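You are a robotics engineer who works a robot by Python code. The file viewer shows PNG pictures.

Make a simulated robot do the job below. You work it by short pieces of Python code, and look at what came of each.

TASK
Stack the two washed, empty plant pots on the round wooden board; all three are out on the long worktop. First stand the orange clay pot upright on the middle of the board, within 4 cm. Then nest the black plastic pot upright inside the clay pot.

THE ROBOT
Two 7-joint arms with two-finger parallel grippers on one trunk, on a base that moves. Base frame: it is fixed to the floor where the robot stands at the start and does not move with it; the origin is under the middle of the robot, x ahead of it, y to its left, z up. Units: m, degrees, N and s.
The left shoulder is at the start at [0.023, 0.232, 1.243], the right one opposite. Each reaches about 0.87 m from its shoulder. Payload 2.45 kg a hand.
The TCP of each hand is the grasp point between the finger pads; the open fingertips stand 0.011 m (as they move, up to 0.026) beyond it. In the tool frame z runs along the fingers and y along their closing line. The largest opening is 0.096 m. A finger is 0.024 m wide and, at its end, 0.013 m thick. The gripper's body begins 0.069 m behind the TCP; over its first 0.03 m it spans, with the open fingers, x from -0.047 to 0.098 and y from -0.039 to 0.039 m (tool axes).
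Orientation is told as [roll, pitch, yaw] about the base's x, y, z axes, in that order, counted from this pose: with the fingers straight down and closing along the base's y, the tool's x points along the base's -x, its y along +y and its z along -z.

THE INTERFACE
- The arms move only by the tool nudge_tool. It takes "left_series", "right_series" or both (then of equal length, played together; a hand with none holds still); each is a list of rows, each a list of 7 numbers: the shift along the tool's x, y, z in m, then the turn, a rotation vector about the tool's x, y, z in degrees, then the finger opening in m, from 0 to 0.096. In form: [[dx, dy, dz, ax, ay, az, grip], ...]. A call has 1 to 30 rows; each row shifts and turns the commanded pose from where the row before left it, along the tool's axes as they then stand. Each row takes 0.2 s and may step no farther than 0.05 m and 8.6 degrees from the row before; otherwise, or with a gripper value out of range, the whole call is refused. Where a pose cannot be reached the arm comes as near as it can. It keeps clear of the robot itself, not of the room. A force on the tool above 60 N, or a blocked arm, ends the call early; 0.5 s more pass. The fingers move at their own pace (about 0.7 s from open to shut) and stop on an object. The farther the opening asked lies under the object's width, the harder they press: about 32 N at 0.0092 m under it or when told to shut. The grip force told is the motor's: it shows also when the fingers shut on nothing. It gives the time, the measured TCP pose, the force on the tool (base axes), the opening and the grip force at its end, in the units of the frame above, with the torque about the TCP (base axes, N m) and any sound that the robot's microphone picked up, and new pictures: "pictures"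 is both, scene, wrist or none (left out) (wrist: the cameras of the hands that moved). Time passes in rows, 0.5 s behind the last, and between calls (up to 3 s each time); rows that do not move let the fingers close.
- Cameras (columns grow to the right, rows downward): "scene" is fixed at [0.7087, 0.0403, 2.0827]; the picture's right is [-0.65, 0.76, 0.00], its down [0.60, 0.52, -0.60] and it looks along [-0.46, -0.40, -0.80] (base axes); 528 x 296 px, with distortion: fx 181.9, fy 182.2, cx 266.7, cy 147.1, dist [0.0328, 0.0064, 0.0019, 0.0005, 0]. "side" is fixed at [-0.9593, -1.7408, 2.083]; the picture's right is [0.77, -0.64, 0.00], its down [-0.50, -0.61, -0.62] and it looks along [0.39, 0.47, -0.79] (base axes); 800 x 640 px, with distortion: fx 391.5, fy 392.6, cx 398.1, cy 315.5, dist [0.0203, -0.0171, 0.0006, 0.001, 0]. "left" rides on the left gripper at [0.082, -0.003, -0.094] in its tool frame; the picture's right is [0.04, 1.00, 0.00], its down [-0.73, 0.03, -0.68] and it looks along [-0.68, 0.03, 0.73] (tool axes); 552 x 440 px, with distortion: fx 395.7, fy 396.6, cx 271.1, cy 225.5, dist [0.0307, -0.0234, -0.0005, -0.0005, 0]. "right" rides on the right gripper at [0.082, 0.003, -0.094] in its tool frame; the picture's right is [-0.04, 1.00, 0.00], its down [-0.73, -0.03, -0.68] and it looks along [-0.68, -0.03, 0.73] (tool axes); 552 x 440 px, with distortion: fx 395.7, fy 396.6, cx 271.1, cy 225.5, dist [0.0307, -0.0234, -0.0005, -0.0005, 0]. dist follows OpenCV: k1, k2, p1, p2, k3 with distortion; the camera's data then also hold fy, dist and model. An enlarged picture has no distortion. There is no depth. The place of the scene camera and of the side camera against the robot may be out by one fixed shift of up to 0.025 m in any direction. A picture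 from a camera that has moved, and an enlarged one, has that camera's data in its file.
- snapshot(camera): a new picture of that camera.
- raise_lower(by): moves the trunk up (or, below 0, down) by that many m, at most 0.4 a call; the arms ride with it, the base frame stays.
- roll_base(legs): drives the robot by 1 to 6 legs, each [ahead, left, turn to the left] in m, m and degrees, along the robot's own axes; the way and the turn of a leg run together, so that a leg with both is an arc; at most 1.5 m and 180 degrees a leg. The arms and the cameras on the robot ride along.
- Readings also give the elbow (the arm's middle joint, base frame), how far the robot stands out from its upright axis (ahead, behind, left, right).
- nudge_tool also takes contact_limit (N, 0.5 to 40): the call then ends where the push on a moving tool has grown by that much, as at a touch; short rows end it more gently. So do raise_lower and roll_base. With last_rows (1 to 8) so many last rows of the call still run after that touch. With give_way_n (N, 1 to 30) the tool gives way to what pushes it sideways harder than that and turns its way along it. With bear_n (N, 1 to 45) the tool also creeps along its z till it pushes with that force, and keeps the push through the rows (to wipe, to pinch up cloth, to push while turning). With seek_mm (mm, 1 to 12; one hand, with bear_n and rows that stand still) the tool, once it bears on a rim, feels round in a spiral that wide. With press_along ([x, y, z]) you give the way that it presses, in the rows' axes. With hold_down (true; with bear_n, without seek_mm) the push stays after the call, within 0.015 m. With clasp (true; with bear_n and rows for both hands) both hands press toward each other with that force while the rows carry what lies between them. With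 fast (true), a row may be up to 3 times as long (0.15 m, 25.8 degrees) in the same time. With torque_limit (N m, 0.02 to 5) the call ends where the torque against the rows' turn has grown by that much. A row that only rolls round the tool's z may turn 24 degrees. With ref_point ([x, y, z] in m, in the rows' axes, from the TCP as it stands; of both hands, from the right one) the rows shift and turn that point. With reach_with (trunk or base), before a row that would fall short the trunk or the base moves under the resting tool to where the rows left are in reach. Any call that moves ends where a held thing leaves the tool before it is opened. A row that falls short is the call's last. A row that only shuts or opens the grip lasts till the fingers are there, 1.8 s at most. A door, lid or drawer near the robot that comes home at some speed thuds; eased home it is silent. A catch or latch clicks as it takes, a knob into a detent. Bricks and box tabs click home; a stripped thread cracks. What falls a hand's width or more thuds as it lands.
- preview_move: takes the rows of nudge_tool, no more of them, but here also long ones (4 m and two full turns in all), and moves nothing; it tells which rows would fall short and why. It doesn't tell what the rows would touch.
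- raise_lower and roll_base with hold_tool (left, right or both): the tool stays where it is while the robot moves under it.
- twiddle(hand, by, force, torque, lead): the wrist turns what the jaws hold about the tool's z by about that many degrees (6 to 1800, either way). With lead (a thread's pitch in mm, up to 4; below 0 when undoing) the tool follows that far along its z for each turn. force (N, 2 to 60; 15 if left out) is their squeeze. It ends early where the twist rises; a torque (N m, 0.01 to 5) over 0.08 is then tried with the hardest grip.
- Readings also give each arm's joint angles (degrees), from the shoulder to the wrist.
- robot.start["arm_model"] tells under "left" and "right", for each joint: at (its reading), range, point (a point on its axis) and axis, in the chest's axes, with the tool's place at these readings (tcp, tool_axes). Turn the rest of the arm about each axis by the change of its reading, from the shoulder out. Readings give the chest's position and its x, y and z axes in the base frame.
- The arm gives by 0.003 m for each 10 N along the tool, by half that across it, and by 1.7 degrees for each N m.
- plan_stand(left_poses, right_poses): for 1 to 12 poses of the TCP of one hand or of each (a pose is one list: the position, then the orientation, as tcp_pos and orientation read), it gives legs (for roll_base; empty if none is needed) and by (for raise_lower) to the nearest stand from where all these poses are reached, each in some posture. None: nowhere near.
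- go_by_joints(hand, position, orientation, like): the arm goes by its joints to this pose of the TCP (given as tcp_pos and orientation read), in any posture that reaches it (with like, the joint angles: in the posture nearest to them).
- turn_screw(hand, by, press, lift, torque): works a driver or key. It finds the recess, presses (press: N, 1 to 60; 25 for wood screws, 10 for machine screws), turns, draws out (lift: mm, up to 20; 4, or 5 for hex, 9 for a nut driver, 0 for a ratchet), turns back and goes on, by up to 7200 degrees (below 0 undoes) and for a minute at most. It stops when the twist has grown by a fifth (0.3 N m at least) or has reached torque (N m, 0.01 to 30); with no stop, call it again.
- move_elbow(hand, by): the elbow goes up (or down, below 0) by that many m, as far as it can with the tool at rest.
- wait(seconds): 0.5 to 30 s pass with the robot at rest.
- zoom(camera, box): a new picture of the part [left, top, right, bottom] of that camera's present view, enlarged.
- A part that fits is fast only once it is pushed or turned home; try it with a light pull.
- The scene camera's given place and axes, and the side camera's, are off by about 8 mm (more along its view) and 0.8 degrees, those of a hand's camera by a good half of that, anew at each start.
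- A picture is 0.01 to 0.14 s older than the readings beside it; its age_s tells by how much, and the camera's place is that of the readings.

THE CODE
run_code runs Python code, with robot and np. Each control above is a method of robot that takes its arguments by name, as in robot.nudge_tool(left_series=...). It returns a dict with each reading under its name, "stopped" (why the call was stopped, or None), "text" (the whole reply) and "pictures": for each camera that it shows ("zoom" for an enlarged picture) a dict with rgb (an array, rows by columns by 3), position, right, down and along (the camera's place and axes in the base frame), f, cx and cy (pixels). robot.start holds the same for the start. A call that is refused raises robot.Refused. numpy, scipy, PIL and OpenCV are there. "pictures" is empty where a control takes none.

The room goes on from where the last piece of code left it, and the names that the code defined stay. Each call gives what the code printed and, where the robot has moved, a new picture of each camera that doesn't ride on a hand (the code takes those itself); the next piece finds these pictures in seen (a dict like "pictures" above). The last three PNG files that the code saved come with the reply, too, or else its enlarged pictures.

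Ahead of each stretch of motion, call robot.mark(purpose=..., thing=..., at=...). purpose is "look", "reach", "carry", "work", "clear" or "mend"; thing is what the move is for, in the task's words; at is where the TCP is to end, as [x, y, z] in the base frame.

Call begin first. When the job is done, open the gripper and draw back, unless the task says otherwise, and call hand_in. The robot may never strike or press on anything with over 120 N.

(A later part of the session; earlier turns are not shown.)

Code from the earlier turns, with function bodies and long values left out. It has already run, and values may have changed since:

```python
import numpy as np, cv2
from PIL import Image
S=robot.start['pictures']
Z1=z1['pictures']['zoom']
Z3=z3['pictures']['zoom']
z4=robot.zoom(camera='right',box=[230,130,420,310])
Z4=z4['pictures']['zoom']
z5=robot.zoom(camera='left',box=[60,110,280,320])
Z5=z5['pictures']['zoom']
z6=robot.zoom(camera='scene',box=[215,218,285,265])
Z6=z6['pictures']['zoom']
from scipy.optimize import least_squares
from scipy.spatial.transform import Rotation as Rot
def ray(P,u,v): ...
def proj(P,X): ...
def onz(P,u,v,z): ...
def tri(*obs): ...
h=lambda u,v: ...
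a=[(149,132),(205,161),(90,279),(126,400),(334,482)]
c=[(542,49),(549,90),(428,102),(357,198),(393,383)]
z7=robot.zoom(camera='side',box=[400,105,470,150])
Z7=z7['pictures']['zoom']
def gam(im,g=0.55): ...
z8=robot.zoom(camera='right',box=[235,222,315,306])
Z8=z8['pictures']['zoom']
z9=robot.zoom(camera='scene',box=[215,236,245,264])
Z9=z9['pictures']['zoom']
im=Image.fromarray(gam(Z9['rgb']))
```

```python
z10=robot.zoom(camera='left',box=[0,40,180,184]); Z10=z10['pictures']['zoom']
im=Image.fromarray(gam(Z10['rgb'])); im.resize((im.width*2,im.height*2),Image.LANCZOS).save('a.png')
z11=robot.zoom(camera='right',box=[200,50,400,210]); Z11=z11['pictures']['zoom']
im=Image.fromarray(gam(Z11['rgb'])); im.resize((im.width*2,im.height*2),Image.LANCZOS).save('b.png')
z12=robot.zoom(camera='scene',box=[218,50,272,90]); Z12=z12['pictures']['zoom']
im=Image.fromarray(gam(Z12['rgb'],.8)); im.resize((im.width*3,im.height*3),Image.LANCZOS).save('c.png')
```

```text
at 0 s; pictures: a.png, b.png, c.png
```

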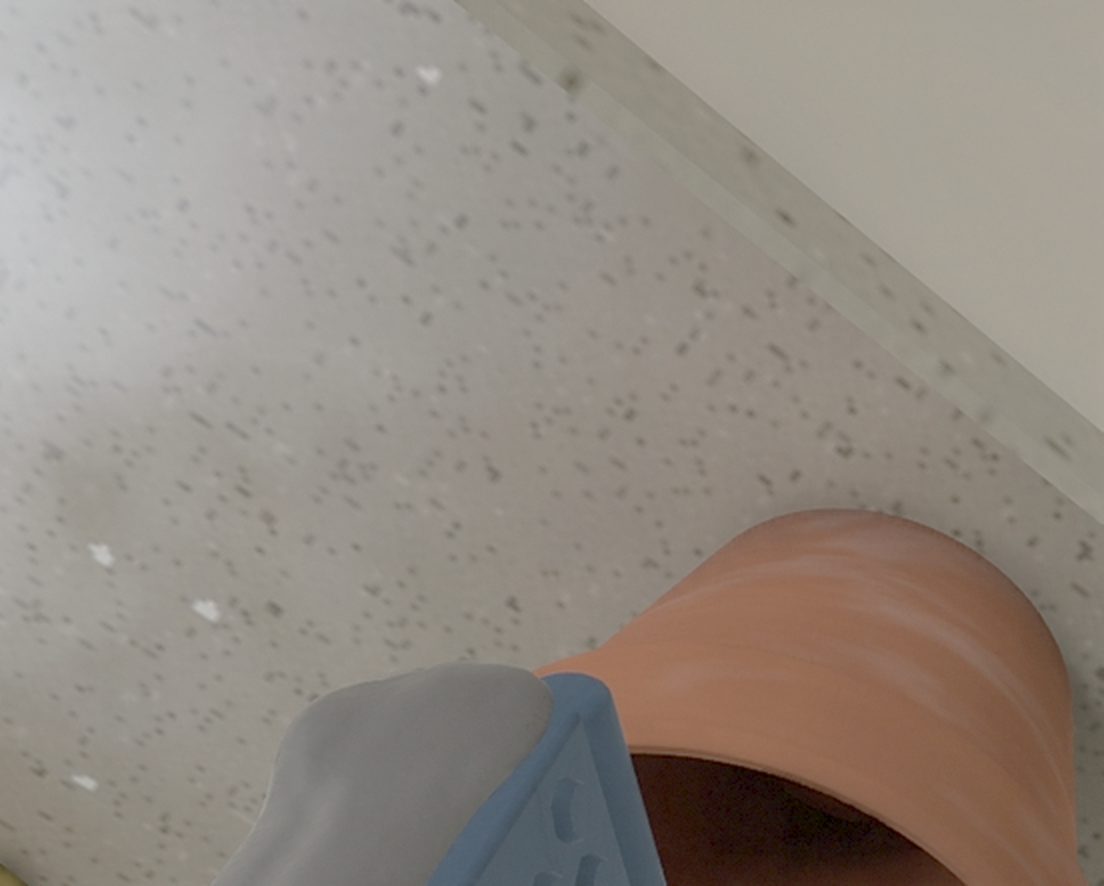

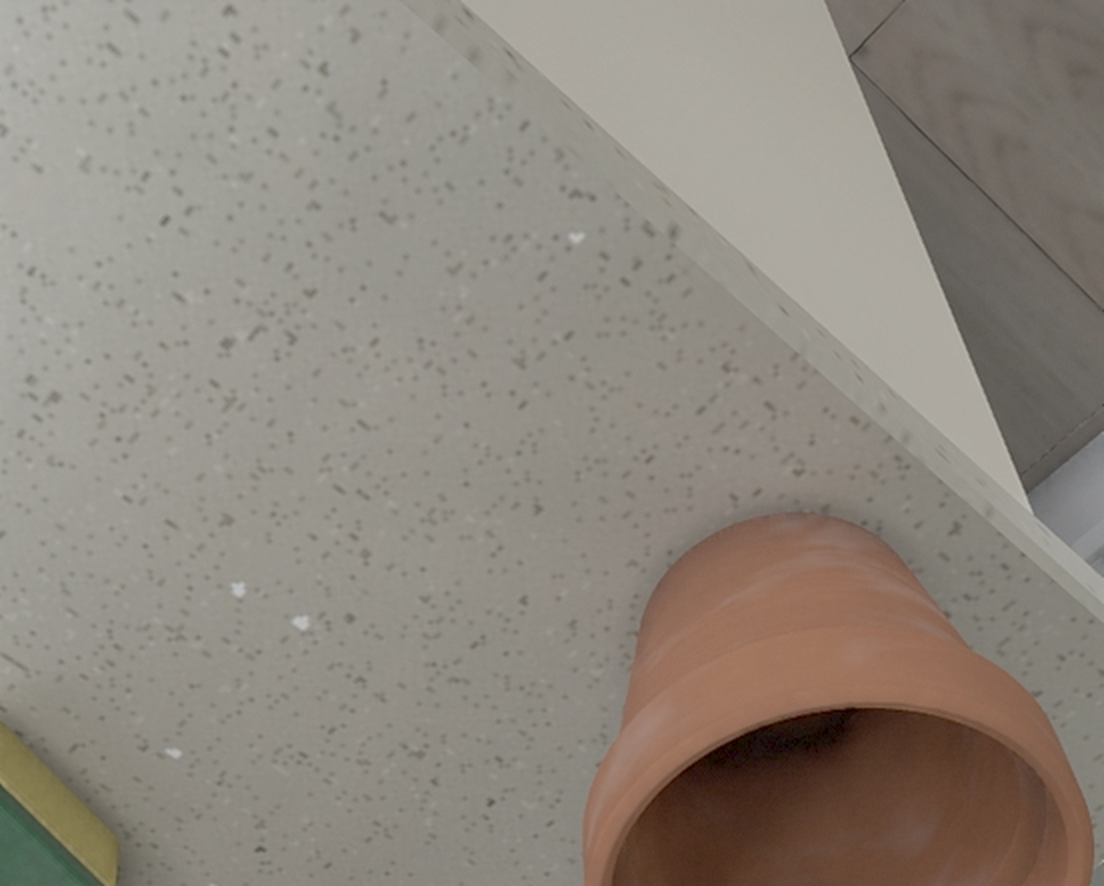

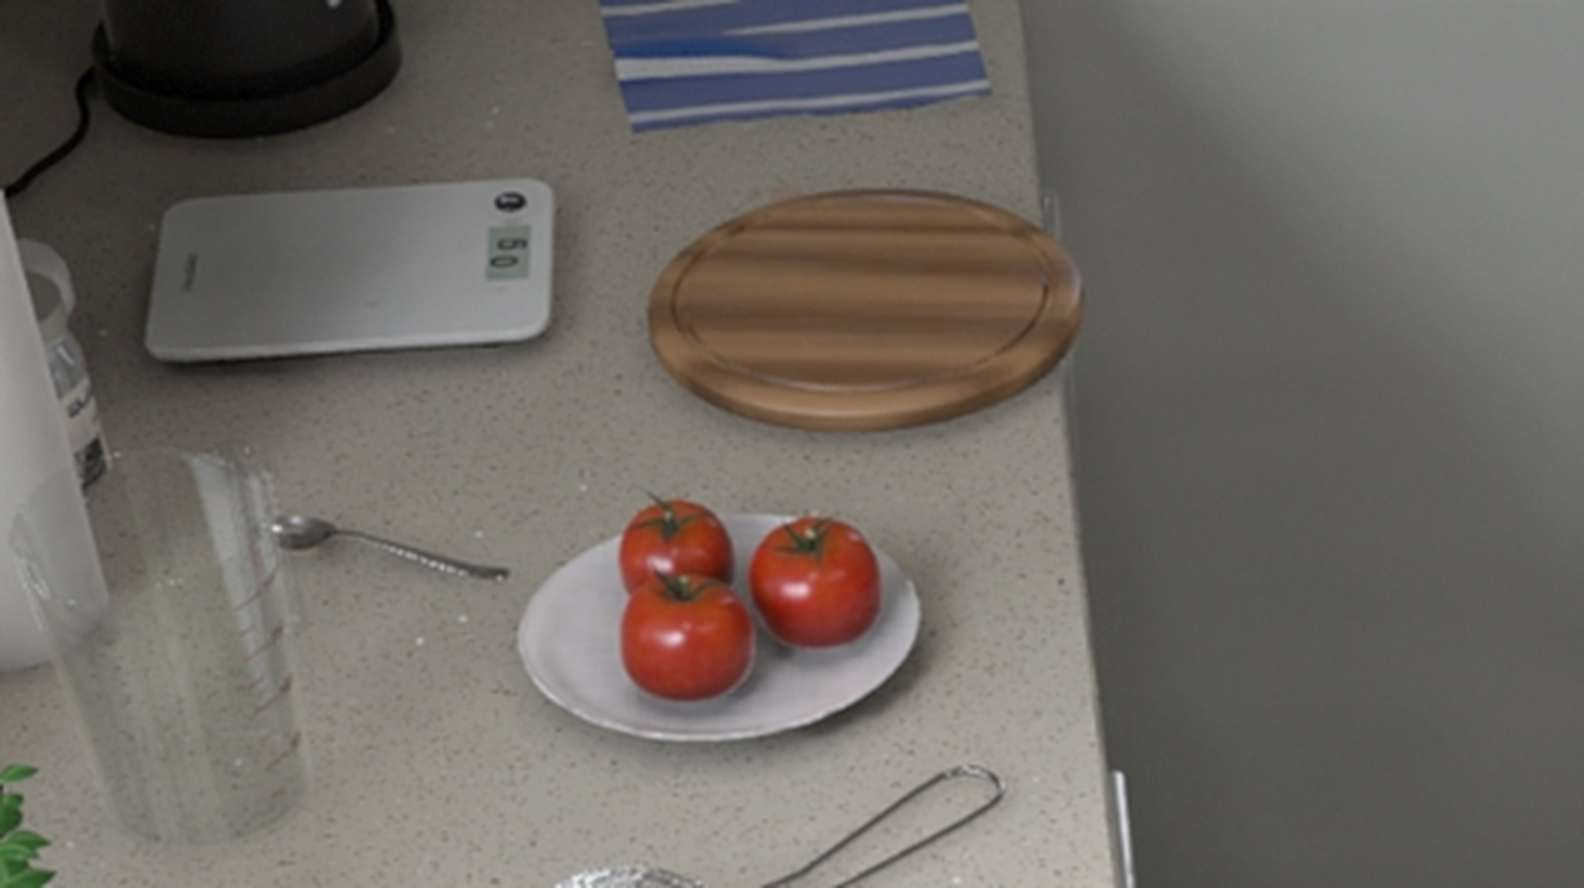

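```python
h3=lambda u,v:((u+.5)/3-.5,(v+.5)/3-.5)
h1=lambda u,v:(u,v)
V={'Z3':(Z3,'side',h1),'Z4':(Z4,'right',h),'Z5':(Z5,'left',h),'Z6':(Z6,'scene',h),'Z7':(Z7,'side',h),'Z8':(Z8,'right',h),'Z9':(Z9,'scene',h),'Z10':(Z10,'left',h),'Z11':(Z11,'right',h),'Z12':(Z12,'scene',h3)}
flecks=[
 {'Z4':(149,132),'Z6':(542,49),'Z7':(728,1114),'Z10':(102,554),'Z11':(238,590)},
 {'Z4':(205,161),'Z6':(549,90),'Z7':(716,1073),'Z10':(206,609),'Z11':(301,623)},
 {'Z4':(90,279),'Z6':(428,102),'Z7':(946,1077),'Z10':(84,782),'Z11':(173,753)},
 {'Z4':(126,400),'Z6':(357,198)},
 {'Z4':(334,482),'Z6':(393,383),'Z7':(1001,840),'Z8':(611,64),'Z9':(733,263)},
 {'Z6':(601,516),'Z7':(658,720)},
 {'Z6':(809,23),'Z7':(213,1103),'Z10':(429,74),'Z11':(576,238)},
 {'Z6':(79,570),'Z9':(205,577),'Z7':(1506,736)},
 {'Z3':(621,78),'Z12':(583,487)},
 {'Z3':(700,23),'Z12':(479,534)},
]
free=[{'Z3':(738,578),'Z12':(510,201)},{'Z3':(701,403),'Z12':(528,277)},{'Z3':(754,525),'Z12':(488,227)}]
circ={
 'brim':{'Z8':[(241,600),(255,665),(300,728),(380,778),(460,797),(540,802),(620,794),(700,769),(770,725),(820,665),(836,605)],
         'Z9':[(349,320),(365,240),(410,160),(480,102),(560,82),(640,100),(700,165),(727,260),(500,503),(420,475),(365,395)],
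         'Z7':[(992,485),(1020,440),(1090,408),(1170,399),(1260,411),(1330,448),(1357,495)],
         'Z5':[(170,828),(225,818),(262,793)]},
 'bbase':{'Z8':[(360,165),(400,125),(460,96),(530,86),(600,94),(660,119),(705,158)],'Z7':[(1020,830),(1070,863),(1140,875),(1210,866),(1260,838)]},
 'crim':{'Z4':[(470,456),(510,510),(580,546),(660,556),(740,545),(820,509),(880,455),(910,390)],
         'Z5':[(300,562),(390,573),(470,562),(535,530),(575,482)],
         'Z7':[(200,407),(260,362),(340,339),(415,334),(500,343),(580,373),(635,420)],
         'Z6':[(595,250),(615,175),(670,120),(735,102),(810,122),(860,185),(876,250)]},
 'cin':{'Z4':[(485,385),(500,341),(540,295),(600,260),(660,241),(720,236),(790,249),(850,286),(882,333)],
        'Z5':[(290,223),(370,235),(450,272),(520,335),(555,400)],
        'Z7':[(206,460),(235,503),(300,535),(410,552),(520,540),(595,510),(627,465)]},
 'cbase':{'Z4':[(520,135),(555,95),(600,72),(650,64),(700,75),(740,105)],'Z5':[(360,68),(420,57),(480,72),(535,112),(565,160)],'Z7':[(265,885),(320,922),(400,935),(480,922),(535,890)]},
 'groove':{'Z3':[(372,131),(207,320),(557,330),(385,512),(260,184),(500,190),(262,460),(510,457)],'Z12':[(672,305),(1047,287)]},
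}
cams=['left','right','scene','side']
def corr(P,c):
    R=Rot.from_rotvec(c[3:6]).as_matrix();Q=dict(P)
    Q['position']=P['position']+c[:3]
    for k in('right','down','along'):Q[k]=R@P[k]
    return Q
def unpack(x):
    C={n:x[6*i:6*i+6].copy() for i,n in enumerate(cams)}
    sh=x[24:27]
    for n in('scene','side'):C[n][:3]+=sh
    return C,x[27],x[28:42],x[42:42+2*len(flecks)].reshape(-1,2),x[42+2*len(flecks):].reshape(-1,3)
def circs(g,zt):
    return {'brim':(g[0],g[1],g[2],g[3]),'bbase':(g[0],g[1],zt+.001,g[4]),'crim':(g[5],g[6],g[7]-.001,g[8]),'cin':(g[5],g[6],g[7],g[9]),'cbase':(g[5],g[6],zt+.001,g[10]),'groove':(g[11],g[12],zt+.017,g[13])}
def res(x,dbg=False):
    C,zt,g,F,G=unpack(x);r=[]
    for i,n in enumerate(cams):
        s=(.003,.005) if i<2 else(.006,.009)
        r+=list(x[6*i:6*i+3]/s[0])+list(x[6*i+3:6*i+6]/s[1])
    r+=list(x[24:27]/.012)
    Q={k:corr(P,C[n]) for k,(P,n,_) in V.items()}
    for f,X in list(zip(flecks,[np.r_[p,zt] for p in F]))+list(zip(free,G)):
        for k,p in f.items():
            e=(proj(Q[k],X)[0]-V[k][2](*p));r+=list(e/1.)
            if dbg and abs(e).max()>1.5:print(k,p,e)
    for n,(cx,cy,cz,R) in circs(g,zt).items():
        for k,ps in circ[n].items():
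            e=[np.hypot(*(onz(Q[k],*V[k][2](*p),cz)[:2]-[cx,cy]))-R for p in ps];r+=list(np.array(e)/.0008)
            if dbg:print(n,k,np.round(np.array(e)*1000,1))
    return np.array(r)
F0=[onz(V[list(f)[0]][0],*V[list(f)[0]][2](*f[list(f)[0]]),.92)[:2] for f in flecks]
G0=[onz(Z3,*f['Z3'],.94) for f in free]
x0=np.r_[np.zeros(27),.92,[.72,-.22,1.01,.045,.03,.56,-.1,1.03,.055,.05,.035,-.6,-1.45,.1],np.ravel(F0),np.ravel(G0)]
sol=least_squares(res,x0,loss='soft_l1',x_scale='jac')
res(sol.x,True)
C,zt,g,F,G=unpack(sol.x)
print(C,zt,g,G,sol.x[24:27])
sd=np.sqrt(np.diag(np.linalg.inv(sol.jac.T@sol.jac)));print(sd[27:42])
```

```text
brim Z8 [-0.1 -0.5  0.1  1.   0.4  0.1  0.1 -0.2 -0.6 -0.3  0.2]
brim Z9 [ 0.4 -0.3 -0.4 -0.1 -0.1  0.5 -0.1  0.2  0.   0.6 -0.1]
brim Z7 [ 0.2 -1.2 -0.8  0.1  0.8 -0.1  0.3]
brim Z5 [ 0.2 -0.4 -0.2]
bbase Z8 [-0.5 -0.   0.4  0.4  0.3  0.  -0.2]
bbase Z7 [ 0.3  0.4 -0.2 -0.8 -0.3]
crim Z4 [-0.5 -0.4 -0.4 -0.5  0.   0.1  0.3  0.1]
crim Z5 [ 1.  -0.  -0.3 -0.   0.6]
crim Z7 [-1.3  0.4  1.3  1.4  1.1 -0.7 -1.3]
crim Z6 [-0.4  0.2 -0.   0.   1.  -0.4 -0.4]
cin Z4 [-0.6  0.4  0.6  0.1  0.  -0.1 -0.5 -1.1 -1. ]
cin Z5 [-0.1  0.5  0.2 -0.2 -0.1]
cin Z7 [-1.1  0.1  0.4  0.4  0.4  1.2 -0.1]
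cbase Z4 [-0.2 -0.1 -0.1  0.2  0.1  0.4]
cbase Z5 [-0.3 -0.1 -0.  -0.2  0.1]
cbase Z7 [-0.   0.3  0.2 -0.4  0.3]
groove Z3 [ 1.   0.1  0.2 -0.9 -0.8 -1.2  1.  -0.2]
groove Z12 [0.7 0. ]
{'left': array([ 0.003 ,  0.    , -0.0035,  0.0016,  0.0023,  0.0118]), 'right': array([-0.0055, -0.0001,  0.0039, -0.0009, -0.0016, -0.002 ]), 'scene': array([ 0.0129, -0.0005, -0.006 , -0.0126, -0.0015,  0.0137]), 'side': array([ 0.0114,  0.0024,  0.0022, -0.0002,  0.0064, -0.0095])} 0.908812348616439 [ 0.7317 -0.2193  0.9926  0.0451  0.033   0.5709 -0.1136  1.0149  0.0582
  0.053   0.0368 -0.7492 -1.5911  0.1024] [[-0.6915 -1.8141  0.9275]
 [-0.6425 -1.7445  0.9267]
 [-0.6655 -1.8035  0.9262]] [ 0.0111  0.0009 -0.0016]
[0.0046 0.0048 0.0029 0.0046 0.0003 0.0004 0.0046 0.0026 0.0046 0.0004
 0.0004 0.0004 0.0075 0.0066 0.0006]
at 0 s; pictures: none, as the robot has not moved
```

```python
SI=corr(S['side'],C['side']);SC=corr(S['scene'],C['scene'])
e=[onz(corr(Z7,C['side']),*h(182,620),zt),onz(corr(Z7,C['side']),*h(138,1260),zt),onz(corr(Z3,C['side']),222,10,zt),onz(corr(Z3,C['side']),181,630,zt),onz(corr(Z12,C['scene']),*h3(1110,860),zt),onz(corr(Z6,C['scene']),*h(908,580),zt)]
e=np.array(e);print(e)
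m=e[:,:2].mean(0);U=np.linalg.svd(e[:,:2]-m)[2][0];U*=np.sign(U[1]);N=np.array([U[1],-U[0]])
print(U,N,np.degrees(np.arctan2(N[1],N[0])),e[:,:2]@N,e[:,:2]@U)
nu=lambda p:np.array([p[:2]@N,p[:2]@U,*p[2:]])
print('clay',nu(g[5:7]),'black',nu(g[0:2]),'board',nu(g[11:13]))
for n,p in dict(wallL1=(392,400),wallL2=(800,408),back1=(262,615),back2=(20,975)).items():print(n,nu(onz(SI,*h(*p),0)))
for n,p in dict(wallR1=(790,295),wallR2=(1078,274),back=(1275,560)).items():print(n,nu(onz(SC,*h3(*p),0)))
for n,p in dict(w1=(765,552),w2=(664,617),w3=(603,552)).items():print(n,onz(SI,*h(*p),0.04))
for n,p in dict(w1=(850,675),w4=(950,765)).items():print(n,onz(SC,*h3(*p),0.04))
X,r=tri((SI,*h(1003,403)),(SC,*h3(632,328)));print('tap',nu(X),r)
z13=robot.zoom(camera='scene',box=[180,0,260,45]); Z13=z13['pictures']['zoom']
im=Image.fromarray(gam(Z13['rgb'],.8)); im.resize((im.width*3,im.height*3),Image.LANCZOS).save('a.png')
```

```text
[[ 0.6113  0.0171  0.9088]
 [ 0.3973 -0.2112  0.9088]
 [-0.7032 -1.3861  0.9088]
 [-0.9359 -1.6356  0.9088]
 [-0.4777 -1.1507  0.9088]
 [ 0.6021  0.0094  0.9088]]
[0.683  0.7304] [ 0.7304 -0.683 ] -43.08148489418129 [0.4348 0.4345 0.4331 0.4336 0.4371 0.4334] [ 0.43    0.1171 -1.4927 -1.8339 -1.1667  0.4181]
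clay [0.4945 0.307 ] black [0.6842 0.3396] board [ 0.5396 -1.6738]
wallL1 [-1.4198  0.891   0.    ]
wallL2 [0.3625 0.912  0.    ]
back1 [-1.4267 -0.3136  0.    ]
back2 [-1.5061 -1.4854  0.    ]
wallR1 [ 0.3381 -2.1963  0.    ]
wallR2 [-1.4401 -2.2022  0.    ]
back [-1.4485 -0.2986  0.    ]
w1 [ 0.2161 -0.1759  0.04  ]
w2 [-0.2289 -0.1878  0.04  ]
w3 [-0.2257  0.2023  0.04  ]
w1 [ 0.2225 -0.202   0.04  ]
w4 [0.2208 0.2022 0.04  ]
tap [ 0.8367 -0.605   1.1431] [0.0057, 0.0057]
at 0 s; pictures: a.png
```

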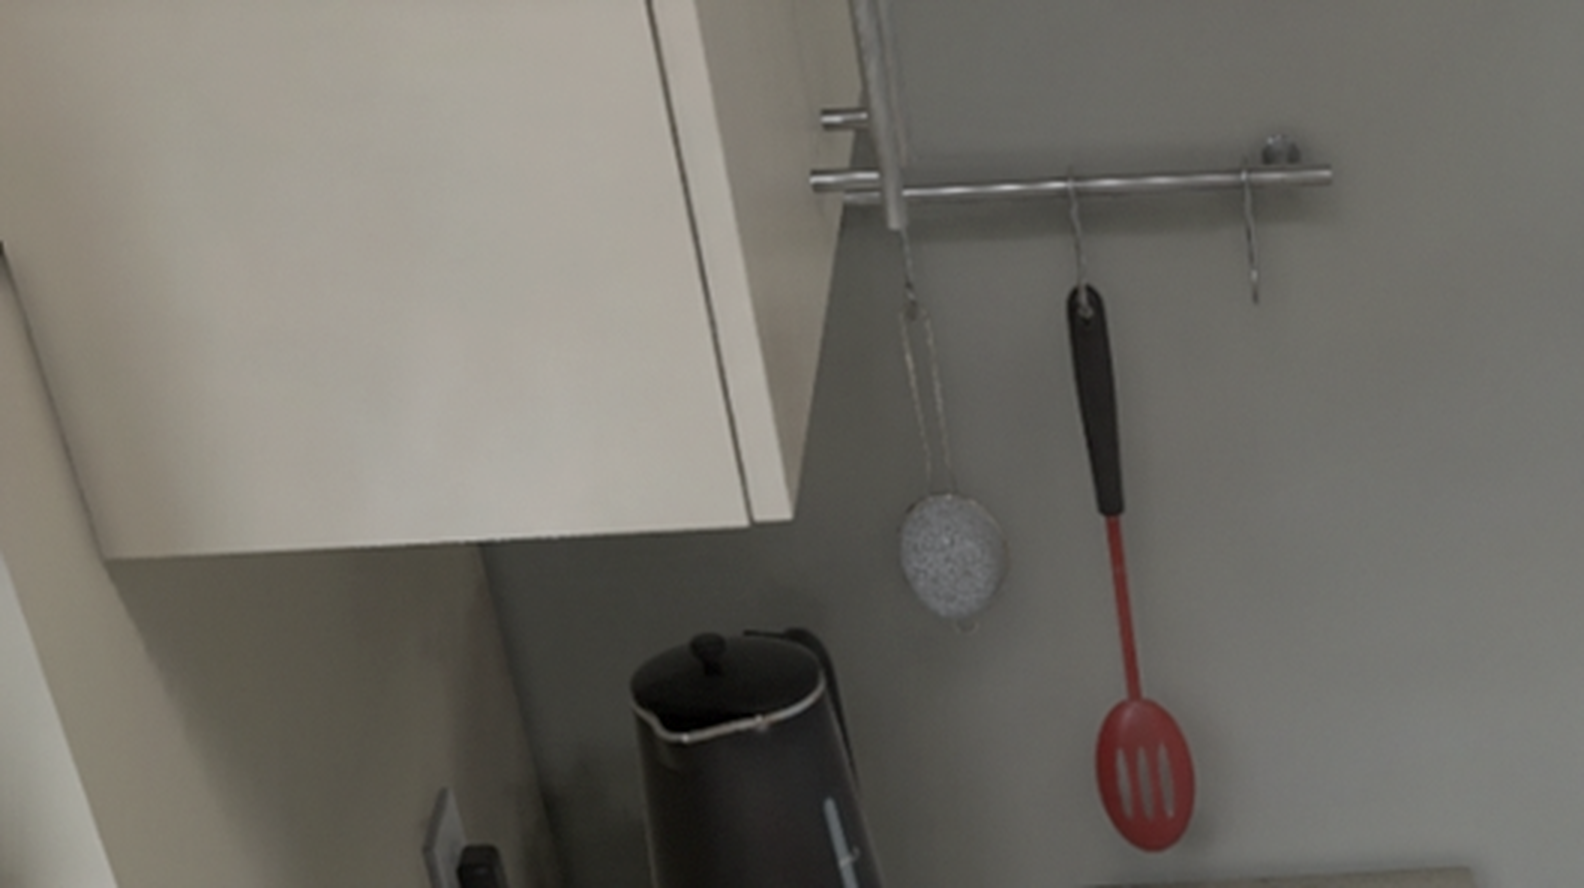

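```python
Q13=corr(Z13,C['scene'])
X,r=tri((SI,*h(1066,635)),(Q13,*h3(793,518)));print('cab corner',nu(X),r)
X,r=tri((SI,*h(1085,912)),(Q13,*h3(897,228)));print('handle',nu(X),r)
def onu(P,uv,u0):
    o,d=ray(P,*uv);t=(u0-o[:2]@U)/(d[:2]@U);return nu(o+t*d)
print('rail end',onu(Q13,h3(1330,175),-2.17),'spoon',onu(Q13,h3(1150,850),-2.17))
print('sill',onu(SC,h3(862,110),-2.17),onu(SC,h3(1085,98),-2.17))
AM=robot.start['arm_model']
R0=np.diag([-1.,1,-1])
def ori2R(o): return Rot.from_euler('xyz',o,degrees=True).as_matrix()@R0
def R2ori(R): return Rot.from_matrix(R@R0.T).as_euler('xyz',degrees=True)
def fk(side,q):
    m=AM[side];R=np.eye(3);t=np.zeros(3);pts=[]
    for i in range(7):
        p=np.array(m['point'][i]);a=np.array(m['axis'][i]);a=a/np.linalg.norm(a)
        pts.append(R@p+t)
        Ri=Rot.from_rotvec(a*np.radians(q[i]-m['at'][i])).as_matrix()
        t=R@(p-Ri@p)+t;R=R@Ri
    return R@np.array(m['tcp'])+t,R@np.array(m['tool_axes']).T,np.array(pts)
for s in('left','right'):
    p,R,pts=fk(s,AM[s]['at']);print(np.linalg.norm(pts[3]-pts[1]),np.linalg.norm(pts[5]-pts[3]),np.linalg.norm(p-pts[5]))
print(robot.plan_stand(left_poses=[[0.571,-0.058,1.022,0,0,0]],right_poses=[[0.732,-0.264,1.008,0,0,0]])['text'])
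print(robot.plan_stand(left_poses=[[0.571,-0.058,1.022,0,0,0]])['text'])
print(robot.plan_stand(right_poses=[[0.688,-0.22,1.008,0,0,90]])['text'])
```

```text
cab corner [ 0.7539 -1.3949  1.4207] [0.0003, 0.0003]
handle [ 0.7151 -1.6955  1.4436] [0.0009, 0.0009]
rail end [ 0.4967 -2.17    1.3258] spoon [ 0.6569 -2.17    0.9438]
sill [-0.0153 -2.17    1.0062] [-1.0498 -2.17    0.9951]
0.34454365470865955 0.31820128849519136 0.20664960682275688
0.34452554332008534 0.3182450313830524 0.20664902612884486
legs: [[0.225, 0.075, 0.0]]
by: 0.0
legs: [[0.075, -0.075, 0.0]]
by: 0.0
legs: [[0.15, 0.0, 0.0]]
by: 0.0
at 0 s; pictures: scene, side
```

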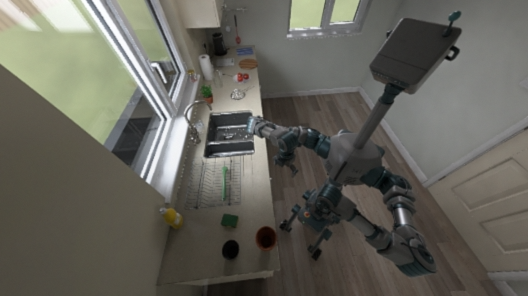

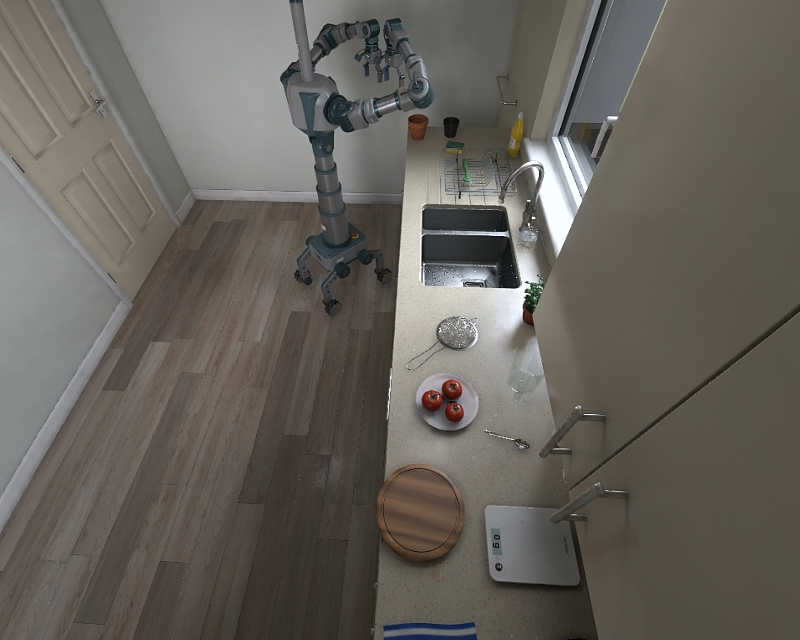

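```python
last=robot.start
def pose(side,r=None):
    r=r or last
    return np.array(r[side+'_tcp_pos'],float),ori2R(r[side+'_orientation'])
def rows_from(p,R,seq):
    rows=[]
    for q,Q,gp in seq:
        d=R.T@(q-p);a=Rot.from_matrix(R.T@Q).as_rotvec(degrees=True)
        rows.append([*map(float,d),*map(float,a),float(gp)]);p,R=q,Q
    return rows
def prev(L,Rr):
    l=rows_from(*pose('left'),[(np.array(p[:3]),ori2R([0,0,p[3]]),.04) for p in L])
    r=rows_from(*pose('right'),[(np.array(p[:3]),ori2R([0,0,p[3]]),.04) for p in Rr])
    o=robot.preview_move(left_series=l,right_series=r);print(o['text']);return o
o=prev([(.604,.185,1.06,0),(.604,.185,1.008,0),(.604,.185,1.08,0),(.47,.13,1.15,0),(.47,.13,1.15,0),(.47,.13,1.15,0),(.48,-.15,1.15,0),(.48,-.15,1.04,0)],
       [(.4145,.051,1.08,0),(.4145,.051,1.02,0),(.4145,.051,1.09,0),(.47,-.25,1.14,0),(.48,-.25,1.04,0),(.48,-.25,1.12,0),(.36,-.42,1.15,0),(.36,-.42,1.15,0)])
print(o.keys())
```

```text
every row is in reach
dict_keys(['stopped', 'text', 'every row is in reach', 'pictures'])
at 0 s; pictures: scene, side
```

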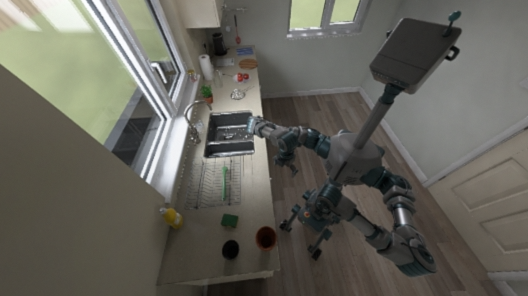

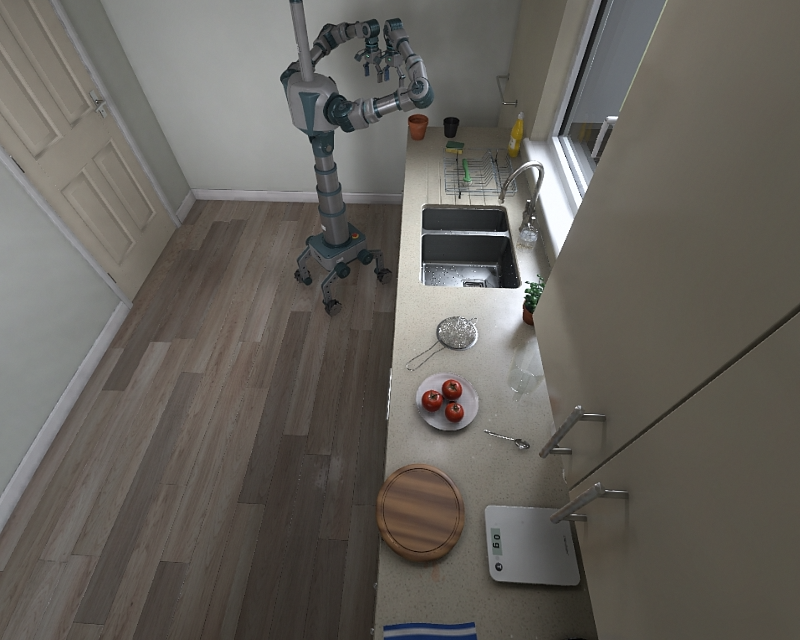

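```python
HD=np.degrees(np.arctan2(N[1],N[0]))
W=lambda n,u,z:np.r_[n*N+u*U,z]
def leg(cur,tgt):
    th=np.radians(cur[2]);d=np.array(tgt[:2])-cur[:2]
    d=np.array([[np.cos(th),np.sin(th)],[-np.sin(th),np.cos(th)]])@d
    t=np.radians(tgt[2]-cur[2])
    if abs(t)>1e-4:
        Vm=np.array([[np.sin(t),-(1-np.cos(t))],[1-np.cos(t),np.sin(t)]])/t;d=np.linalg.solve(Vm,d)
    return [float(d[0]),float(d[1]),float(np.degrees(t))]
lg=leg(np.array(last['robot x, y, heading']),W(.08,.21,HD));print(lg)
robot.mark(purpose='reach',thing='the orange clay pot and the black plastic pot',at=[float(v) for v in W(.4945,.251,1.021)])
last=robot.roll_base(legs=[lg]);print(last['text'])
R1=last
L1=robot.snapshot(camera='left')['pictures']['left'];Rr1=robot.snapshot(camera='right')['pictures']['right']
for n,P in(('a',L1),('b',Rr1)):
    im=Image.fromarray(gam(P['rgb'],.7)); im.resize((im.width*2,im.height*2),Image.LANCZOS).save(n+'.png')
```

```text
[0.15571788828729036, 0.1676671202356291, -43.18148489418129]
time_s: 2.9
left_tcp_pos: [0.5057, -0.1443, 1.2381]
left_orientation: [0.0, 0.1, -43.3]
left_wrist_force: [0.2, 0.0, -0.5]
left_torque: [0.0, -0.01, -0.01]
left_finger_gap: 0.096
left_gripper_force: 0.0
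left_joint angles: [108.8, 21.8, -75.8, 103.9, 111.8, -105.3, 87.2]
left_elbow: [0.6811, 0.1086, 1.3528]
right_tcp_pos: [0.2995, -0.2764, 1.3009]
right_orientation: [0.3, 0.1, -43.3]
right_wrist_force: [-0.9, 0.1, -0.2]
right_torque: [-0.01, 0.02, 0.01]
right_finger_gap: 0.096
right_gripper_force: 0.2
right_joint angles: [116.5, 49.6, -69.8, 116.9, -54.1, 115.1, -101.2]
right_elbow: [0.0556, -0.4139, 1.3558]
trunk travel left (down, up): [-0.41, 0.157]
robot x, y, heading: [0.2071, 0.0955, -43.1]
stands out: [0.436, 0.304, 0.395, 0.55]
chest position: [0.2113, 0.0895, 1.2414]
chest axes: [[0.728, -0.6853, -0.0192], [0.6854, 0.7282, 0.0013], [0.0131, -0.0141, 0.9998]]
at 3 s; pictures: scene, side, a.png, b.png
```

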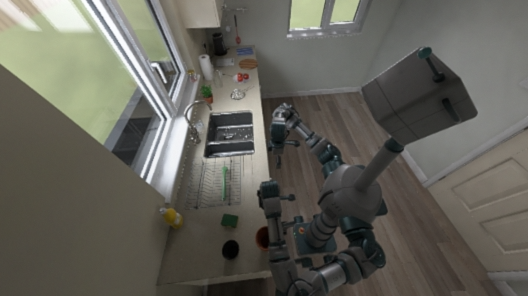

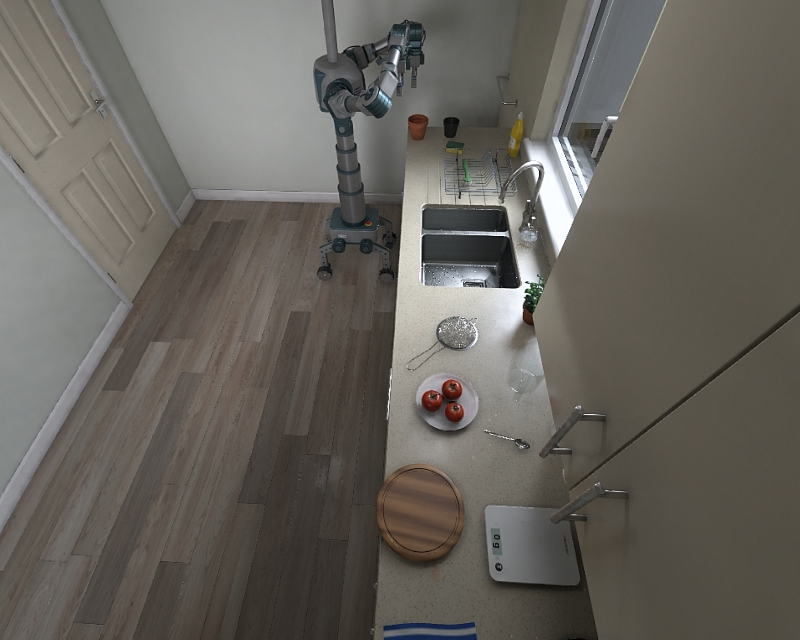

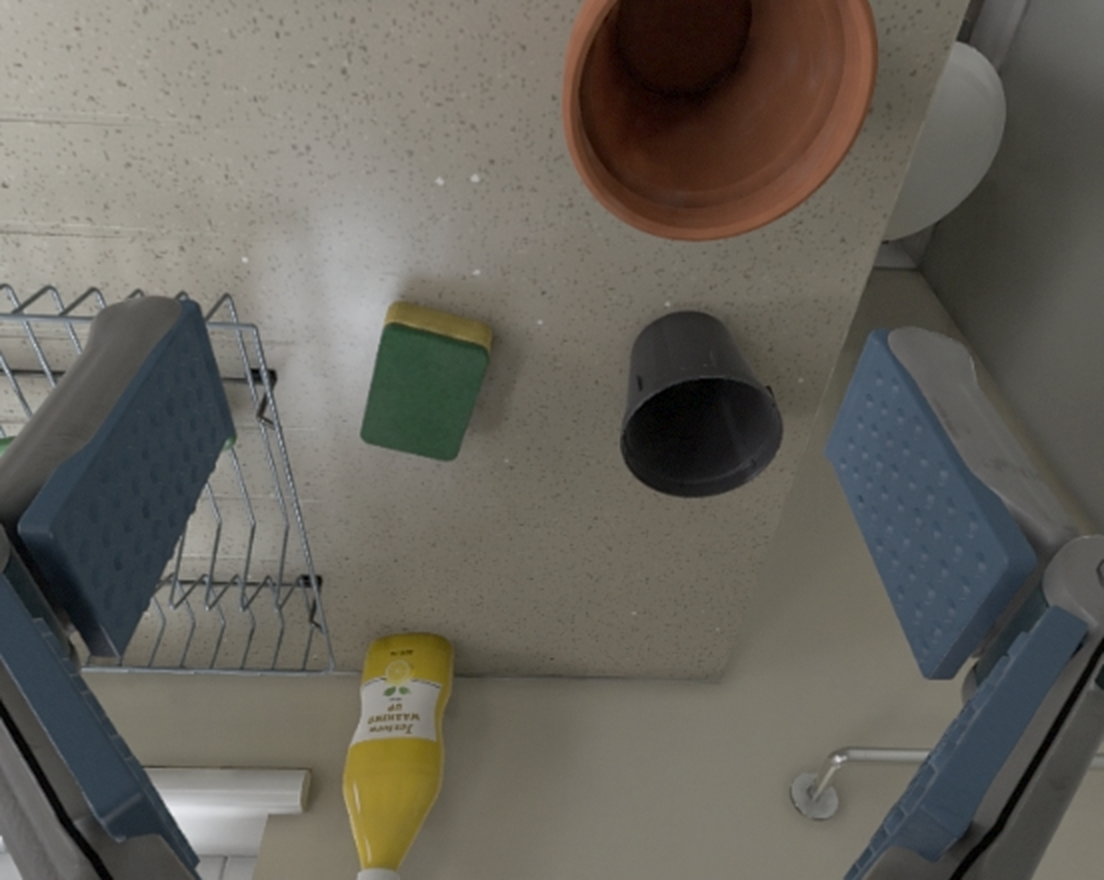

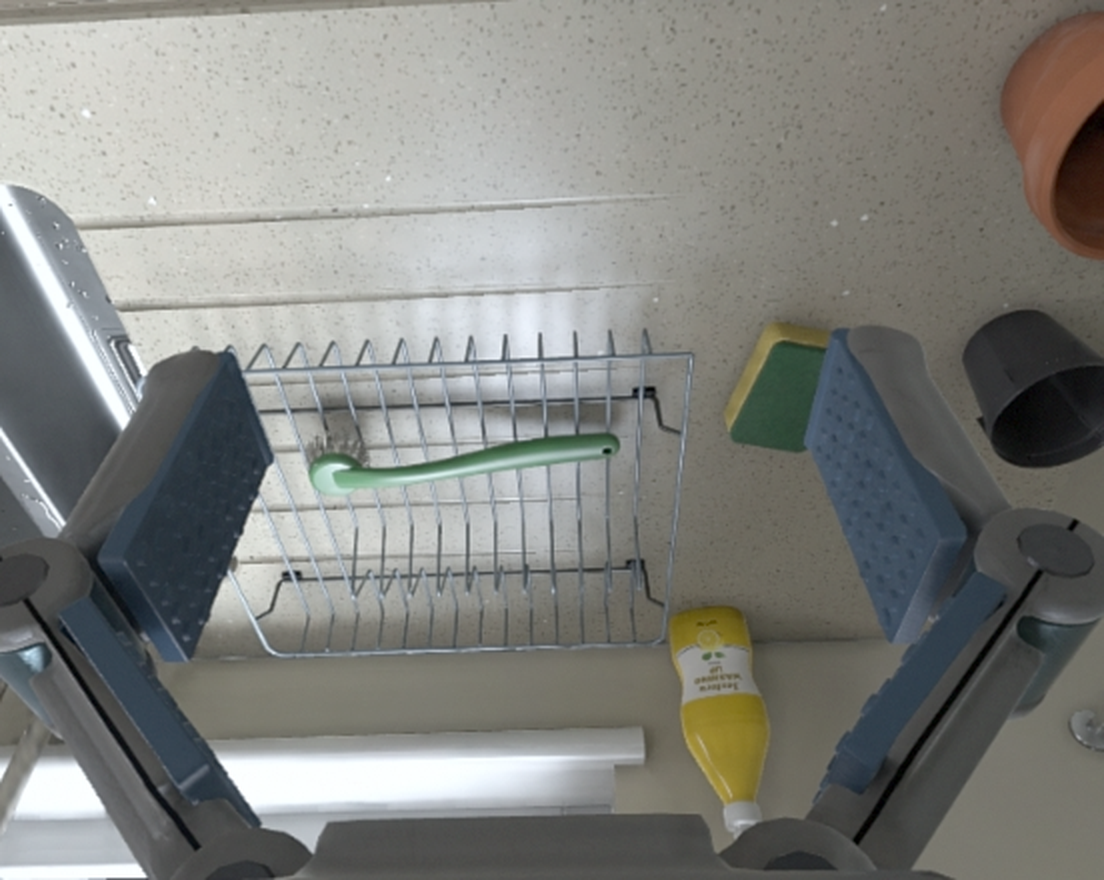

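```python
def corr(P,c):
    # correction in the camera's own axes (position for fixed cameras is in base axes)
    A=np.stack([P['right'],P['down'],P['along']],1);fixed=P['position'][2]>2
    R=Rot.from_rotvec(c[3:6] if fixed else A@c[3:6]).as_matrix();Q=dict(P)
    Q['position']=P['position']+(c[:3] if fixed else A@c[:3])
    for k in('right','down','along'):Q[k]=R@P[k]
    return Q
V['L1']=(L1,'left',h);V['R1']=(Rr1,'right',h)
flecks[0].update(L1=(440,181),R1=(835,222));flecks[1].update(L1=(475,178),R1=(864,217));flecks[2].update(L1=(477,272),R1=(845,293));flecks[3].update(L1=(540,322));flecks[4].update(L1=(668,303),R1=(988,311));flecks[6].update(R1=(883,7));flecks[7].update(L1=(801,381),Z4=(431,680),Z8=(820,487)) if False else None
for k,p in(('L1',(801,381)),('Z8',(820,487)),('Z7',(1446,661)),('Z7',(1506,736)),('Z5',(295,762)),('Z5',(386,687)),('L1',(245,259)),('R1',(656,299)),('L1',(507,460)),('Z6',(100,181)),('Z7',(1552,1046))):
    print(k,p,onz(V[k][0],*h(*p),zt))
flecks+= [{'L1':(245,259),'R1':(656,299)},{'L1':(507,460),'Z6':(100,181),'Z7':(1552,1046)}]
free+=[{'L1':(254,327),'R1':(692,355),'Z7':(1003,1110)}]
circ['brim']['L1']=[(621,445),(640,479),(690,497),(745,483),(775,452),(782,425)]
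circ['brim']['R1']=[(1000,455),(1040,468),(1085,456)]
circ['crim']['L1']=[(563,100),(580,175),(630,224),(695,241),(770,223),(835,170),(870,105)]
circ['bbase']['L1']=[(650,322),(685,311),(720,321)]
def solve(gi):
    global sol,C,zt,g,F,G
    F0=[onz(V[list(f)[0]][0],*V[list(f)[0]][2](*f[list(f)[0]]),.91)[:2] for f in flecks]
    G0=[tri(*[(V[k][0],*V[k][2](*p)) for k,p in f.items()])[0] for f in free]
    sol=least_squares(res,np.r_[np.zeros(27),.91,gi,np.ravel(F0),np.ravel(G0)],loss='soft_l1',x_scale='jac')
    res(sol.x,True);C,zt,g,F,G=unpack(sol.x);print(C,zt,g,sol.x[24:27])
    print(np.sqrt(np.diag(np.linalg.inv(sol.jac.T@sol.jac)))[27:42])
solve(g)
Q9=corr(Z9,C['scene'])
for p in[(645,120),(470,130),(368,298),(443,474),(625,468),(724,287)]:
    d=nu(onz(Q9,*h(*p),g[2]-.005)[:2]-g[:2]);print('rib',np.degrees(np.arctan2(d[1],d[0])).round(),np.hypot(*d).round(4))
print(nu(g[:2]),nu(g[5:7]),nu(g[11:13]))
```

```text
L1 (801, 381) [ 0.8029 -0.173   0.9088]
Z8 (820, 487) [ 0.7984 -0.1698  0.9088]
Z7 (1446, 661) [ 0.8438 -0.1884  0.9088]
Z7 (1506, 736) [ 0.8274 -0.2263  0.9088]
Z5 (295, 762) [ 0.8505 -0.2262  0.9088]
Z5 (386, 687) [ 0.8024 -0.1804  0.9088]
L1 (245, 259) [ 0.5066 -0.3761  0.9088]
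R1 (656, 299) [ 0.5093 -0.3754  0.9088]
L1 (507, 460) [ 0.727  -0.3702  0.9088]
Z6 (100, 181) [ 0.7077 -0.3527  0.9088]
Z7 (1552, 1046) [ 0.7242 -0.3426  0.9088]
R1 (845, 293) [1.7074 0.4475]
R1 (988, 311) [ 9.7351 -2.5757]
brim Z8 [ 0.2 -0.3  0.3  1.1  0.5  0.3  0.3  0.  -0.4 -0.2  0.2]
brim Z9 [ 0.4 -0.4 -0.5 -0.2 -0.1  0.5 -0.   0.4  0.2  0.8 -0. ]
brim Z7 [ 0.3 -1.1 -0.6  0.2  0.9 -0.   0.4]
brim Z5 [-0.6 -0.9 -0.3]
brim L1 [-0.4 -1.3  0.4  0.6 -0.6 -0.1]
brim R1 [-0.2  0.2 -0.8]
bbase Z8 [-0.5  0.   0.5  0.5  0.4  0.2  0. ]
bbase Z7 [ 0.5  0.5 -0.1 -0.7 -0.3]
bbase L1 [ 0.1 -0.7 -0.4]
crim Z4 [-0.2 -0.   0.  -0.   0.5  0.6  0.7  0.3]
crim Z5 [ 0.4 -0.7 -1.  -0.6  0.2]
crim Z7 [-1.2  0.4  1.4  1.4  1.1 -0.7 -1.3]
crim Z6 [-0.3  0.3 -0.   0.   1.  -0.4 -0.3]
crim L1 [-0.2 -0.  -0.7 -0.5 -0.2  0.1  0.4]
cin Z4 [-0.4  0.5  0.6 -0.  -0.1 -0.3 -0.8 -1.3 -1.2]
cin Z5 [ 0.1  0.7  0.4 -0.3 -0.3]
cin Z7 [-1.1  0.1  0.5  0.6  0.6  1.3 -0.1]
cbase Z4 [-0.4 -0.3 -0.2  0.1  0.2  0.7]
cbase Z5 [-0.   0.1 -0.  -0.4 -0.2]
cbase Z7 [ 0.1  0.3  0.2 -0.4  0.4]
groove Z3 [ 1.   0.   0.2 -0.9 -0.8 -1.2  0.9 -0.2]
groove Z12 [0.7 0.1]
{'left': array([ 0.0008,  0.0008,  0.0087,  0.0024,  0.0086, -0.0079]), 'right': array([ 0.0001,  0.    , -0.0045, -0.0012,  0.    ,  0.0048]), 'scene': array([ 0.0158,  0.001 , -0.0077, -0.0127, -0.0013,  0.013 ]), 'side': array([ 0.0139,  0.0046,  0.0005,  0.0006,  0.0069, -0.0103])} 0.9078888328055671 [ 0.7341 -0.218   0.9917  0.045   0.0329  0.5735 -0.112   1.0142  0.058
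  0.053   0.0367 -0.7473 -1.5881  0.1024] [ 0.0136  0.0025 -0.0029]
[0.0041 0.002  0.0019 0.004  0.0003 0.0004 0.0016 0.0015 0.004  0.0004
 0.0004 0.0004 0.0057 0.0059 0.0006]
rib -125.0 0.0428
rib -63.0 0.0414
rib -3.0 0.0421
rib 59.0 0.043
rib 117.0 0.0445
rib 175.0 0.0441
[0.6851 0.3422] [0.4954 0.3099] [ 0.5389 -1.6704]
at 3 s; pictures: none, as the robot has not moved
```

```python
from scipy.special import comb
RD=ori2R([0,0,HD])
def bez(pts,t):
    n=len(pts)-1;return sum(comb(n,i)*(1-t)**(n-i)*t**i*np.array(p,float) for i,p in enumerate(pts))
def curve(side,ctrl,Rend,g0,g1,n,start=None):
    p,R=start or pose(side);pts=[p]+list(ctrl)
    tt=np.linspace(0,1,200);P=np.array([bez(pts,t) for t in tt]);s=np.r_[0,np.cumsum(np.linalg.norm(np.diff(P,axis=0),axis=1))]
    rv=Rot.from_matrix(R.T@Rend).as_rotvec();seq=[]
    for k in range(1,n+1):
        x=k/n;e=.35*x+.65*(.5-.5*np.cos(np.pi*x))
        t=np.interp(e*s[-1],s,tt) if s[-1]>1e-9 else e
        seq.append((bez(pts,t),R@Rot.from_rotvec(rv*e).as_matrix(),g0+(g1-g0)*min(1,e*1.3)))
    return seq
def rows(side,seq):
    r=rows_from(*pose(side),seq);a=np.array(r)
    print(side,len(r),'max step',np.linalg.norm(a[:,:3],axis=1).max().round(4),np.linalg.norm(a[:,3:6],axis=1).max().round(2));return r
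fl=lambda p:[float(v) for v in p]
bl=nu(g[:2]);cl=nu(g[5:7])
HL=W(bl[0],bl[1]+.0443,1.053);HR=W(cl[0],cl[1]-.0555,1.075)
l=rows('left',curve('left',[HL+[0,0,.11],HL],RD,.096,.036,11))
r=rows('right',curve('right',[HR+[0,0,.11],HR],RD,.096,.04,11))
pv=robot.preview_move(left_series=l,right_series=r);print(pv['text'])
if 'every row is in reach' in pv['text']:
    robot.mark(purpose='reach',thing='the orange clay pot and the black plastic pot',at=fl(HR-[0,0,.054]))
    last=robot.nudge_tool(left_series=l,right_series=r,pictures='wrist');print(last['text']);R2=last
    L2=robot.snapshot(camera='left')['pictures']['left'];Rr2=robot.snapshot(camera='right')['pictures']['right']
    def overlay(P,cam,names,fn,k=2,extra=[]):
        Q=corr(P,C[cam]);im=np.array(Image.fromarray(gam(P['rgb'],.6)).resize((P['rgb'].shape[1]*k,P['rgb'].shape[0]*k),Image.LANCZOS))
        a=np.linspace(0,2*np.pi,48,endpoint=False)
        for cx,cy,cz,R in [circs(g,zt)[n] for n in names]+extra:
            for p in proj(Q,np.stack([cx+R*np.cos(a),cy+R*np.sin(a),0*a+cz],1)):
                if abs(p).max()<5000:cv2.circle(im,(int(round((p[0]+.5)*k-.5)),int(round((p[1]+.5)*k-.5))),1,(0,255,0),-1)
        Image.fromarray(im).save(fn)
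    overlay(L2,'left',['brim','bbase'],'a.png');overlay(Rr2,'right',['crim','cin','brim'],'b.png')
    print(HL,HR)
```

```text
left 11 max step 0.0423 0.03
right 11 max step 0.0454 0.05
every row is in reach
time_s: 6.2
left_tcp_pos: [0.7645, -0.1835, 1.0529]
left_orientation: [0.0, 0.1, -43.2]
left_wrist_force: [0.2, -0.3, -0.5]
left_torque: [-0.04, 0.0, -0.02]
left_finger_gap: 0.0359
left_gripper_force: 0.1
left_joint angles: [94.4, 28.5, -92.7, 71.2, 93.0, -90.0, 42.8]
left_elbow: [0.7084, 0.1336, 1.2627]
right_tcp_pos: [0.537, -0.1506, 1.0737]
right_orientation: [-0.2, 0.1, -43.0]
right_wrist_force: [-0.8, 0.3, 0.5]
right_torque: [-0.02, 0.0, -0.01]
right_finger_gap: 0.0399
right_gripper_force: 0.1
right_joint angles: [103.4, 11.0, -97.1, 99.7, -78.8, 83.6, -93.0]
right_elbow: [0.2829, -0.3457, 1.3147]
left joints allow a turn about the tool's z of: [210.0, -130.0]
right joints allow a turn about the tool's z of: [300.0, -80.0]
trunk travel left (down, up): [-0.41, 0.157]
robot x, y, heading: [0.2071, 0.0954, -43.1]
stands out: [0.651, 0.304, 0.441, 0.323]
chest position: [0.2148, 0.0908, 1.2429]
chest axes: [[0.728, -0.6853, -0.0199], [0.6854, 0.7282, -0.0011], [0.0153, -0.0128, 0.9998]]
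[ 0.7644 -0.1856  1.053 ] [ 0.5356 -0.1526  1.075 ]
at 6 s; pictures: scene, side, a.png, b.png
```

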